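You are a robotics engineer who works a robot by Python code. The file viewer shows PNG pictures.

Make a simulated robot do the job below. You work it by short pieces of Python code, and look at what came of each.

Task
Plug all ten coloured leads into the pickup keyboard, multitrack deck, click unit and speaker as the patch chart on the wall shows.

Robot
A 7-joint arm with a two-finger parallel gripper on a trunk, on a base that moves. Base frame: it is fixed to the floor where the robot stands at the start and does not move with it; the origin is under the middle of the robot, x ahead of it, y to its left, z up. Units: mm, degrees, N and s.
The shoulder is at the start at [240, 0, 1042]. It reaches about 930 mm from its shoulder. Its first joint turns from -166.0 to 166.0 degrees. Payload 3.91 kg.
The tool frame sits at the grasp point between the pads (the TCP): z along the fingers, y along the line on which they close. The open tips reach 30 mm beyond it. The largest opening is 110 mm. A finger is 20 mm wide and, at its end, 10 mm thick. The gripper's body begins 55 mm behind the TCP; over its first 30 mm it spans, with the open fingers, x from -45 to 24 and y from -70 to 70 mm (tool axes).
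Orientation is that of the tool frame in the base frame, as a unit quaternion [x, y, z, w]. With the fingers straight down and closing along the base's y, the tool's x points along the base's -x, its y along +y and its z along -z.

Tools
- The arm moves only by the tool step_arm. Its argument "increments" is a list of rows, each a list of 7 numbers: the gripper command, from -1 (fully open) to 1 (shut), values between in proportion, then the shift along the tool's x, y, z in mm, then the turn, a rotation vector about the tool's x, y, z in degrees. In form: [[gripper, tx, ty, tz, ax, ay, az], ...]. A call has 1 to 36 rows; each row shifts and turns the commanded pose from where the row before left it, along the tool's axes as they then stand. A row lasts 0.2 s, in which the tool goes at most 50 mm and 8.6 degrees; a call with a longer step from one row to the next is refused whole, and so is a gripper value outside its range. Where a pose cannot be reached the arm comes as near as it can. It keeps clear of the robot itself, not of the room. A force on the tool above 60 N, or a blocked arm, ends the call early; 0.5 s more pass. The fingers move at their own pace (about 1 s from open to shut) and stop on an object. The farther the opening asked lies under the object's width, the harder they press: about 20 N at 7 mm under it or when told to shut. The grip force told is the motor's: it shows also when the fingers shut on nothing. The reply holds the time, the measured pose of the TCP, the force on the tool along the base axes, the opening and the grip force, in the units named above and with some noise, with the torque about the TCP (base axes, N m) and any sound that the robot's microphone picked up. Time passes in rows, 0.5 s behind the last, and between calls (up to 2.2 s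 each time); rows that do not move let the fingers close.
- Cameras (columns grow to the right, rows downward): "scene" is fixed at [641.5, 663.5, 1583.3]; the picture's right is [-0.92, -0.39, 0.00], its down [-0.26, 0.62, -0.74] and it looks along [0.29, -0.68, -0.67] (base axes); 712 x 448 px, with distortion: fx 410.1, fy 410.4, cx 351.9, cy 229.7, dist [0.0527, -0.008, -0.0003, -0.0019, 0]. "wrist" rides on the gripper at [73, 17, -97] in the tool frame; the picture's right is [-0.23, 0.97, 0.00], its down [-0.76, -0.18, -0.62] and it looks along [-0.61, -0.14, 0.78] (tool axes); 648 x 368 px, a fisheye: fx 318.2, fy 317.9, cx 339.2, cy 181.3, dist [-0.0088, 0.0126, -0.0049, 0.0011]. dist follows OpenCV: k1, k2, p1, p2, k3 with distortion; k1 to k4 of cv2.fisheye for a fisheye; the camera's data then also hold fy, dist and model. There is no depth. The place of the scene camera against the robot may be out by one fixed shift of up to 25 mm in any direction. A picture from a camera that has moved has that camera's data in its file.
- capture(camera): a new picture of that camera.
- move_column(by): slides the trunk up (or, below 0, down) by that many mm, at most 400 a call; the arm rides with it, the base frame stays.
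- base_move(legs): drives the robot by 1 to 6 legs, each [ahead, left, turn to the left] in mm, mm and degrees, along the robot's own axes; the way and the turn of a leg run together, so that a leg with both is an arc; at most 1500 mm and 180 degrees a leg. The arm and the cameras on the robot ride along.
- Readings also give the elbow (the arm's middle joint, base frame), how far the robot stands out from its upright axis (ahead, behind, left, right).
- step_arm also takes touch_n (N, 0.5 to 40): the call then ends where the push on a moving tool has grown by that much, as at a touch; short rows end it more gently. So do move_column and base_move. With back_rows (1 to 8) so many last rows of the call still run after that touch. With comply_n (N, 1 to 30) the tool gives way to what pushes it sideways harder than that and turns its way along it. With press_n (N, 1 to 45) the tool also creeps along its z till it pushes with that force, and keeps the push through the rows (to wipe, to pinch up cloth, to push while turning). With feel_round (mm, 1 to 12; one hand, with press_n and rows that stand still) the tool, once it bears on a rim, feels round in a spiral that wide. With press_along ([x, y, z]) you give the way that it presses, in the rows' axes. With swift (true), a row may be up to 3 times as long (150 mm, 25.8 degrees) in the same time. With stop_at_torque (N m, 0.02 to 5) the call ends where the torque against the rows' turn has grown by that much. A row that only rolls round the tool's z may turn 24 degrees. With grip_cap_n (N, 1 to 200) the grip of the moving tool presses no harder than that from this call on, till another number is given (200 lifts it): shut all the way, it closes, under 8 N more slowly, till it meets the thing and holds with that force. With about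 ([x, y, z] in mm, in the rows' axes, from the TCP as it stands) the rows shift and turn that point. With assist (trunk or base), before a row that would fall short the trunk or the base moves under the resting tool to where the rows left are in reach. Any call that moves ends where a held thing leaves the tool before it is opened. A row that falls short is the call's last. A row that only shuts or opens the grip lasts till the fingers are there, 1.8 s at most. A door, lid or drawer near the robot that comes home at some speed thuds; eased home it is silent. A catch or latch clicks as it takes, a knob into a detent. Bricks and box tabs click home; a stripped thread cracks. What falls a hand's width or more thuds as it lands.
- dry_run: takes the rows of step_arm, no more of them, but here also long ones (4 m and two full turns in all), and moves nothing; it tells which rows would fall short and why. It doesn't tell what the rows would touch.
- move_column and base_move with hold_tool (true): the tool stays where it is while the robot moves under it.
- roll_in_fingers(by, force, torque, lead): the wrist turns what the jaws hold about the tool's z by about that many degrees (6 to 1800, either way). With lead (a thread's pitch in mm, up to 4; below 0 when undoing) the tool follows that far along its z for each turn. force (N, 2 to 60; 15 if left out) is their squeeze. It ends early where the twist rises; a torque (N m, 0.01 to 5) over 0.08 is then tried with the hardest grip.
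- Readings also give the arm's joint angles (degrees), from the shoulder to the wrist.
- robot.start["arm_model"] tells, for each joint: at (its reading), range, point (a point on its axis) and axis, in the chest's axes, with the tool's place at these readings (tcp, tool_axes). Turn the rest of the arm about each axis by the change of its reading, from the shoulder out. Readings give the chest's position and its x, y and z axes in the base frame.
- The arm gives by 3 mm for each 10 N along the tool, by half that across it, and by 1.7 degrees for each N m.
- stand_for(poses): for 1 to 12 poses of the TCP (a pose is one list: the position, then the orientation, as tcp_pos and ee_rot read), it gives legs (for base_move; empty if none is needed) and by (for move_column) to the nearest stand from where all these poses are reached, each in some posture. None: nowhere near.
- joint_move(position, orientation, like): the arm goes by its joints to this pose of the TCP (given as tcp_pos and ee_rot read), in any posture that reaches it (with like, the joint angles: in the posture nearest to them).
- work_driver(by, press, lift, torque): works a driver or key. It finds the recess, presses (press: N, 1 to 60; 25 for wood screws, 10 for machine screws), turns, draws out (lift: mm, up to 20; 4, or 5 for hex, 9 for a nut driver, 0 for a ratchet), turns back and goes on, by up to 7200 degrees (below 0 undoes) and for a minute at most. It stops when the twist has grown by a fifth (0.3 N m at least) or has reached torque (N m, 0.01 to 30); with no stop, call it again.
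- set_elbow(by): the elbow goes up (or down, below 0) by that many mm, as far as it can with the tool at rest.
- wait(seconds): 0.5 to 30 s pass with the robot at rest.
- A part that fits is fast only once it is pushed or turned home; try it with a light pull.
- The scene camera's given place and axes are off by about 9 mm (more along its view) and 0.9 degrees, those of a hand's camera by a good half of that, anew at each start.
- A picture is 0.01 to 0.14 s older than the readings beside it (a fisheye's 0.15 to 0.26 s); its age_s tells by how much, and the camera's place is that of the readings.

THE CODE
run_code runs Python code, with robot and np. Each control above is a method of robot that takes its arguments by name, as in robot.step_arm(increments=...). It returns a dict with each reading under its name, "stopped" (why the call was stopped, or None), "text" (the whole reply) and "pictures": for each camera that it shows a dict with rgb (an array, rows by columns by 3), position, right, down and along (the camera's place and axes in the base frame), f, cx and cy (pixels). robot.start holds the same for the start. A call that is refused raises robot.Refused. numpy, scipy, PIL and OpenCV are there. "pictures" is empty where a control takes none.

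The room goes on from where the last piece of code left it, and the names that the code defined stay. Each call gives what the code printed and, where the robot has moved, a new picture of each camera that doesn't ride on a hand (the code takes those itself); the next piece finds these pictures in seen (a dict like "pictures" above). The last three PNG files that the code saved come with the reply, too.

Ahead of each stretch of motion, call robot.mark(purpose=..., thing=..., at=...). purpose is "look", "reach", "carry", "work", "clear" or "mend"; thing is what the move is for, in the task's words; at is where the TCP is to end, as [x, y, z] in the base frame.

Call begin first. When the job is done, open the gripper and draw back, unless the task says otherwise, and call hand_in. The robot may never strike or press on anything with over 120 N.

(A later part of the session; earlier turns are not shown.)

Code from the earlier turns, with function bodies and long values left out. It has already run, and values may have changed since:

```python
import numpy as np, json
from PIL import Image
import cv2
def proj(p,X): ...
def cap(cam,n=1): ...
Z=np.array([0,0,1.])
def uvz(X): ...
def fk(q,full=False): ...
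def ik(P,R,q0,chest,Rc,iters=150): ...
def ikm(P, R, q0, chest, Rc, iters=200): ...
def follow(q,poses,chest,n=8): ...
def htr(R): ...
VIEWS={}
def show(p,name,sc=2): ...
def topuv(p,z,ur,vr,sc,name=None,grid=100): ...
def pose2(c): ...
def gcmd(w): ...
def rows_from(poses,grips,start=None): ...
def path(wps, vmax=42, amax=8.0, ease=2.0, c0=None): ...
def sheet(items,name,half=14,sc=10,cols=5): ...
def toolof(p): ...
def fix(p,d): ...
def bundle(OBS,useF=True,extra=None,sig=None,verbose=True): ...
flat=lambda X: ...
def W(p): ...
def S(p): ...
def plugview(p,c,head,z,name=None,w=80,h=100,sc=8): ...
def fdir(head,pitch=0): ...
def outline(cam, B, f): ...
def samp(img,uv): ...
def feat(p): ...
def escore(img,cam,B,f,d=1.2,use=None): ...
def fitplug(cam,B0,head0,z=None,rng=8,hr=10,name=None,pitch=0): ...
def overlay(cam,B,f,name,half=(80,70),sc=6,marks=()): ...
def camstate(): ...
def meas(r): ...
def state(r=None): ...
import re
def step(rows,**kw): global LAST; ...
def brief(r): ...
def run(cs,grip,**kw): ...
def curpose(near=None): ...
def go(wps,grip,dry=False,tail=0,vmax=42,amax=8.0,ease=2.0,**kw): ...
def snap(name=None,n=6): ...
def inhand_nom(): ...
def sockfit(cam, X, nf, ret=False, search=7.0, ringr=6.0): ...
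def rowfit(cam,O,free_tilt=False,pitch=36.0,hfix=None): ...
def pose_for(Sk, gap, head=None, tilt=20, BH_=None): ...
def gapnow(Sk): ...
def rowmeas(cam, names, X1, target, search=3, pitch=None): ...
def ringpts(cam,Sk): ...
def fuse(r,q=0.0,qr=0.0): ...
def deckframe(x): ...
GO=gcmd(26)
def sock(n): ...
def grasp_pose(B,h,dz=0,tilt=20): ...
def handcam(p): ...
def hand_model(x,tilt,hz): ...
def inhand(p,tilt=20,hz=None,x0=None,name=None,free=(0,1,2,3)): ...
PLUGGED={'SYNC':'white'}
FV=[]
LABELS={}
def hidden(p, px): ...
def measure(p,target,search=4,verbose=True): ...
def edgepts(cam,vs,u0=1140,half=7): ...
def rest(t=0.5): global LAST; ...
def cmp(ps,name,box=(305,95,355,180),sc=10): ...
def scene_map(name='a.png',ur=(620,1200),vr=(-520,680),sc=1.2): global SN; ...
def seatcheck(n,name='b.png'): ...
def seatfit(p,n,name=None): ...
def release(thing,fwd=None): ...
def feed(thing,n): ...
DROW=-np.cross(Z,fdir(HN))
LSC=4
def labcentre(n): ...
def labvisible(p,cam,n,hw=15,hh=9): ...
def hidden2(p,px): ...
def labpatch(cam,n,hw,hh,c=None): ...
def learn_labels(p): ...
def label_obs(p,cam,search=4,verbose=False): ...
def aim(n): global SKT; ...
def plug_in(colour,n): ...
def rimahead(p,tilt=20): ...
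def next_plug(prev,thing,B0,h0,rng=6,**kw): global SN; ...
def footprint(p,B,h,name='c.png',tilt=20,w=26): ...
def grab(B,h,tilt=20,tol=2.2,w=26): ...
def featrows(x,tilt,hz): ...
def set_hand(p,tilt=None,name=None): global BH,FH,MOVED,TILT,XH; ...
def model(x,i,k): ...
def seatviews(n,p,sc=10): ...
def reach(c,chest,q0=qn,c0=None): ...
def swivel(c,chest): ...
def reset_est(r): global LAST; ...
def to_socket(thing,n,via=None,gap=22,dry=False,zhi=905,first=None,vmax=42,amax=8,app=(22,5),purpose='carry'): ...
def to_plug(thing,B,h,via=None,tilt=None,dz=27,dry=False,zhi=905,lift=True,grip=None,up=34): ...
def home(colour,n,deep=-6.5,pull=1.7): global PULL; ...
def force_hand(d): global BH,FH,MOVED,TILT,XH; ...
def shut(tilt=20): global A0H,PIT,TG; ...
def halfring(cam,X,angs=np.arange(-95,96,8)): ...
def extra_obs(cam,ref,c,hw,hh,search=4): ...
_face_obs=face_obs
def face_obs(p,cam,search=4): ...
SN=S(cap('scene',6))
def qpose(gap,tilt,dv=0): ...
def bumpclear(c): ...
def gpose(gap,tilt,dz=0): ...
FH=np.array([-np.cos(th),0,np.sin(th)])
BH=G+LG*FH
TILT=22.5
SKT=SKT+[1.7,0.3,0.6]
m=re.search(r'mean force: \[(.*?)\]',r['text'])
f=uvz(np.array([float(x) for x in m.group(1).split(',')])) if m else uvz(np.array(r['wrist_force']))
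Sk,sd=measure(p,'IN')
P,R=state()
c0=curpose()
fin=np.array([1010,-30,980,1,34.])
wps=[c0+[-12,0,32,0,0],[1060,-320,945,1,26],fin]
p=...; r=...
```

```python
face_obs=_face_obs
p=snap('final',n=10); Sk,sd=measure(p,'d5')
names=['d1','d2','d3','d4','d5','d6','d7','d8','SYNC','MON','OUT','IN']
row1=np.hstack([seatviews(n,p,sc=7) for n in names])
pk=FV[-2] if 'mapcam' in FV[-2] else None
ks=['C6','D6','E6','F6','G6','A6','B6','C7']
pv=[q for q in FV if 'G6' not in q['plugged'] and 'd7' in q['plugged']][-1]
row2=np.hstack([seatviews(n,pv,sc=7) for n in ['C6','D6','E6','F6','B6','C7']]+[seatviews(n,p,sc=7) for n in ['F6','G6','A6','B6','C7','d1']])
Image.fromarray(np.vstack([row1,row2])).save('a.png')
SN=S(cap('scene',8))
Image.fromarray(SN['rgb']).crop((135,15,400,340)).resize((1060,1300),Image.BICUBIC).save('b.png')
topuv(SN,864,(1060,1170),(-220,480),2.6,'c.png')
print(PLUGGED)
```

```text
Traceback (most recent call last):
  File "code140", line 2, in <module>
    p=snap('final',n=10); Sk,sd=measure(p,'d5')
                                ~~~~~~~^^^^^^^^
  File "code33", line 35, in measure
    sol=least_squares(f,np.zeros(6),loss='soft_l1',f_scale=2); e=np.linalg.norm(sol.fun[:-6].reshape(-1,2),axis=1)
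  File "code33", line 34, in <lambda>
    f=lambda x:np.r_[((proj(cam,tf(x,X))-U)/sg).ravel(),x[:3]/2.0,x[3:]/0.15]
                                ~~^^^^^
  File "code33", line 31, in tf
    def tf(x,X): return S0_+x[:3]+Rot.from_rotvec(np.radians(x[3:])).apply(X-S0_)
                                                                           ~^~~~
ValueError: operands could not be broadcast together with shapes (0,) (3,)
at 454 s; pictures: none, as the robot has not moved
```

```python
_lv=labvisible; _lo=label_obs
labvisible=lambda p,cam,n,hw=15,hh=9: n in ('d1','d2','d3','d4','d5','d6','d7','d8','SYNC','MON','OUT','C7','B6')
def label_obs(p,cam,search=7,verbose=False):
    O=[]
    for n,(tp,_) in LABELS.items():
        if not labvisible(p,cam,n): continue
        im=labpatch(cam,n,15+search,9+search); m=cv2.matchTemplate(im,cv2.GaussianBlur(tp,(0,0),2),cv2.TM_CCOEFF_NORMED); j,i=np.unravel_index(m.argmax(),m.shape)
        if m.max()<0.8 or not(0<i<m.shape[1]-1 and 0<j<m.shape[0]-1): continue
        di=.5*(m[j,i-1]-m[j,i+1])/(m[j,i-1]-2*m[j,i]+m[j,i+1]); dj=.5*(m[j-1,i]-m[j+1,i])/(m[j-1,i]-2*m[j,i]+m[j+1,i])
        O.append(('L'+n,labcentre(n),proj(cam,labcentre(n)+DROW*((i+di)/LSC-search)-Z*((j+dj)/LSC-search)),0.2))
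    return O
Sk,sd=measure(p,'d5')
names=['d1','d2','d3','d4','d5','d6','d7','d8','SYNC','MON','OUT','IN']
row1=np.hstack([seatviews(n,p,sc=7) for n in names])
pv=[q for q in FV if 'G6' not in q['plugged'] and 'd7' in q['plugged']][-1]
row2=np.hstack([seatviews(n,pv,sc=7) for n in ['C6','D6','E6','F6','B6','C7']]+[seatviews(n,p,sc=7) for n in ['F6','G6','A6','B6','C7','d1']])
Image.fromarray(np.vstack([row1,row2])).save('a.png')
SN=S(cap('scene',8))
Image.fromarray(SN['rgb']).crop((135,15,400,340)).resize((1060,1300),Image.BICUBIC).save('b.png')
topuv(SN,864,(1060,1170),(-220,480),2.6,'c.png')
print(PLUGGED)
```

```text
face Ld1:0.2 Ld2:0.2 Ld3:0.4 Ld4:0.3 Ld7:0.3 Ld8:0.0 LSYNC:0.2 LMON:0.3 Ld5:0.1 Ld6:0.2 LOUT:0.1 LB6:0.1 LC7:0.2 | shift [1.33 0.04 1.93] turn [-0.06  0.    0.06] sd [0.15 0.08 0.09]
{'SYNC': 'white', 'OUT': 'white', 'd5': 'yellow', 'E6': 'yellow', 'd3': 'red', 'd1': 'orange', 'D6': 'orange', 'C6': 'red', 'B6': 'purple', 'd6': 'pink', 'd8': 'purple', 'C7': 'pink', 'F6': 'green', 'd2': 'green', 'A6': 'blue', 'd4': 'blue', 'd7': 'teal', 'G6': 'teal', 'MON': 'black', 'IN': 'black'}
at 454 s; pictures: a.png, b.png, c.png
```

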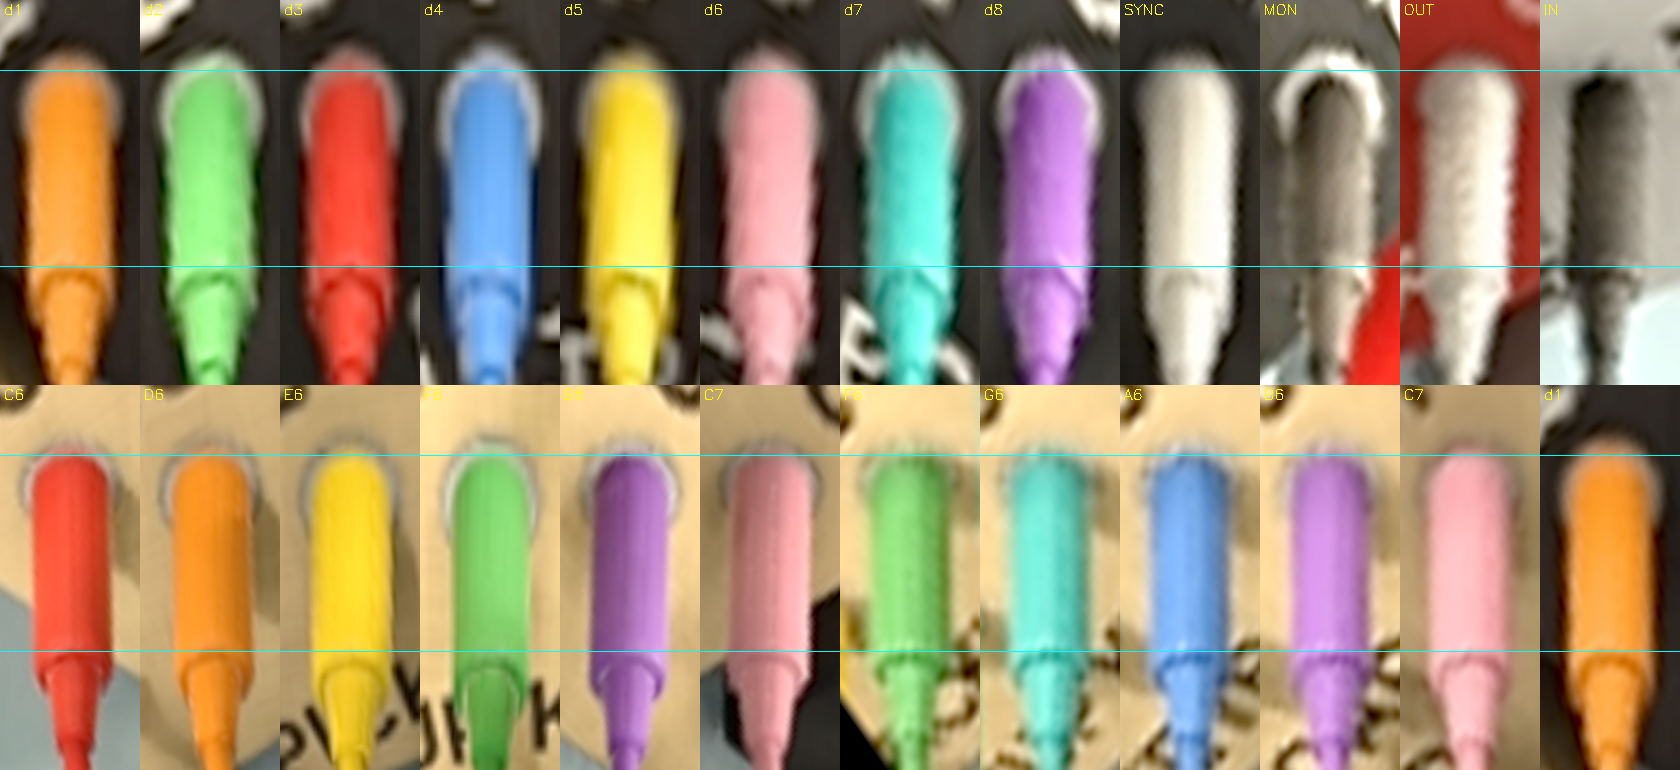

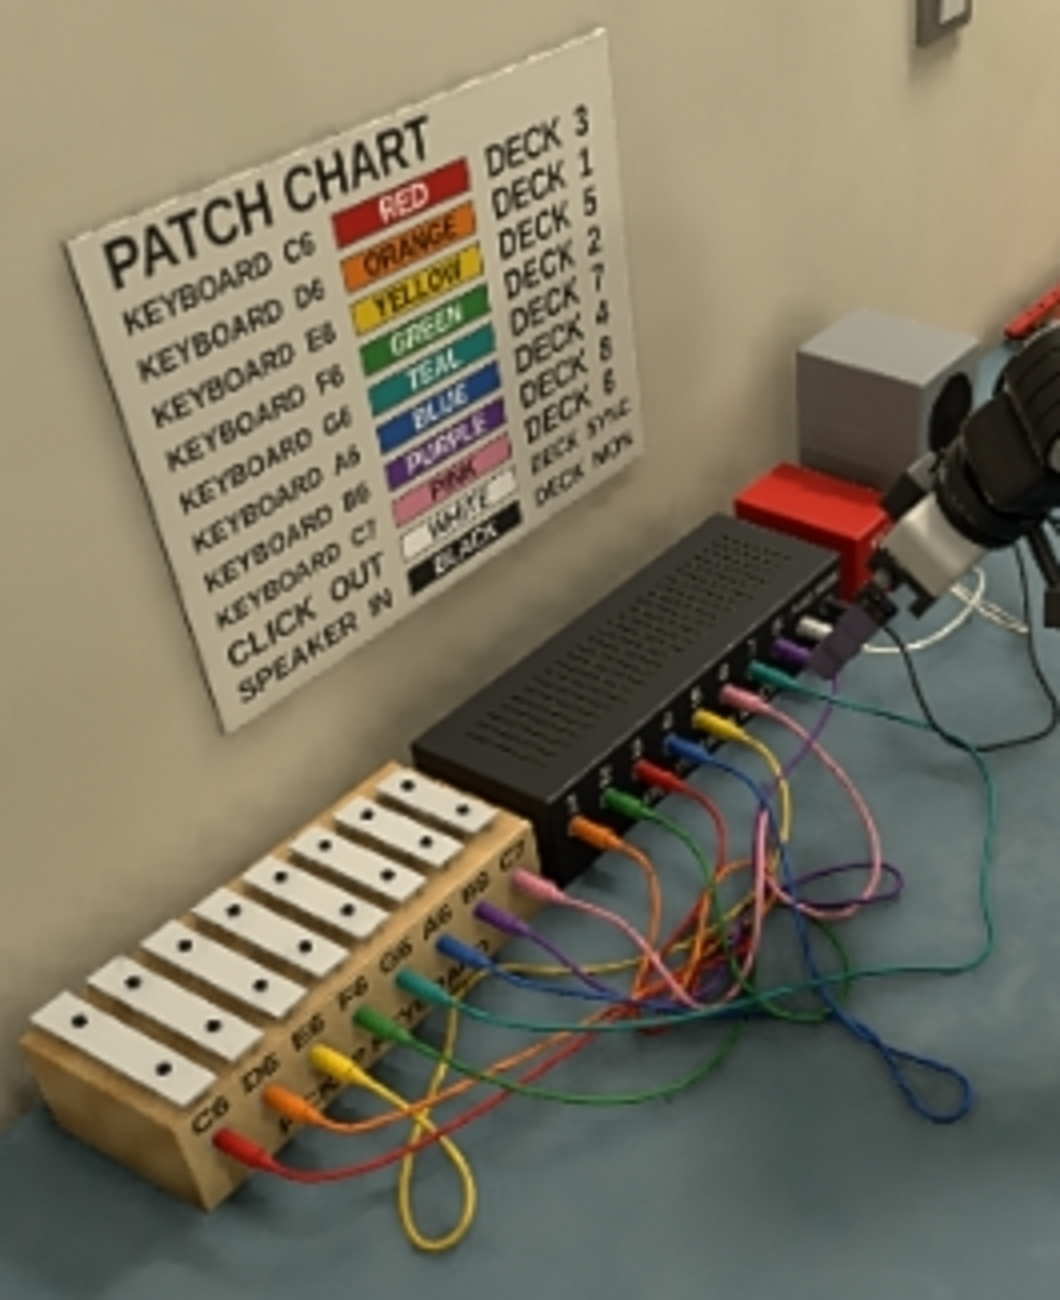

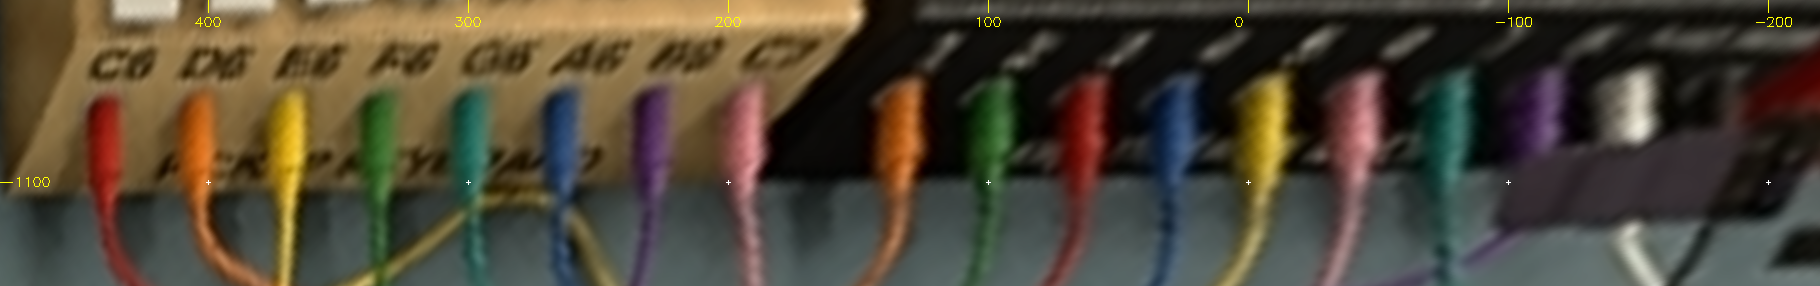

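Request:
hand_in()

```text
Handed in.
```

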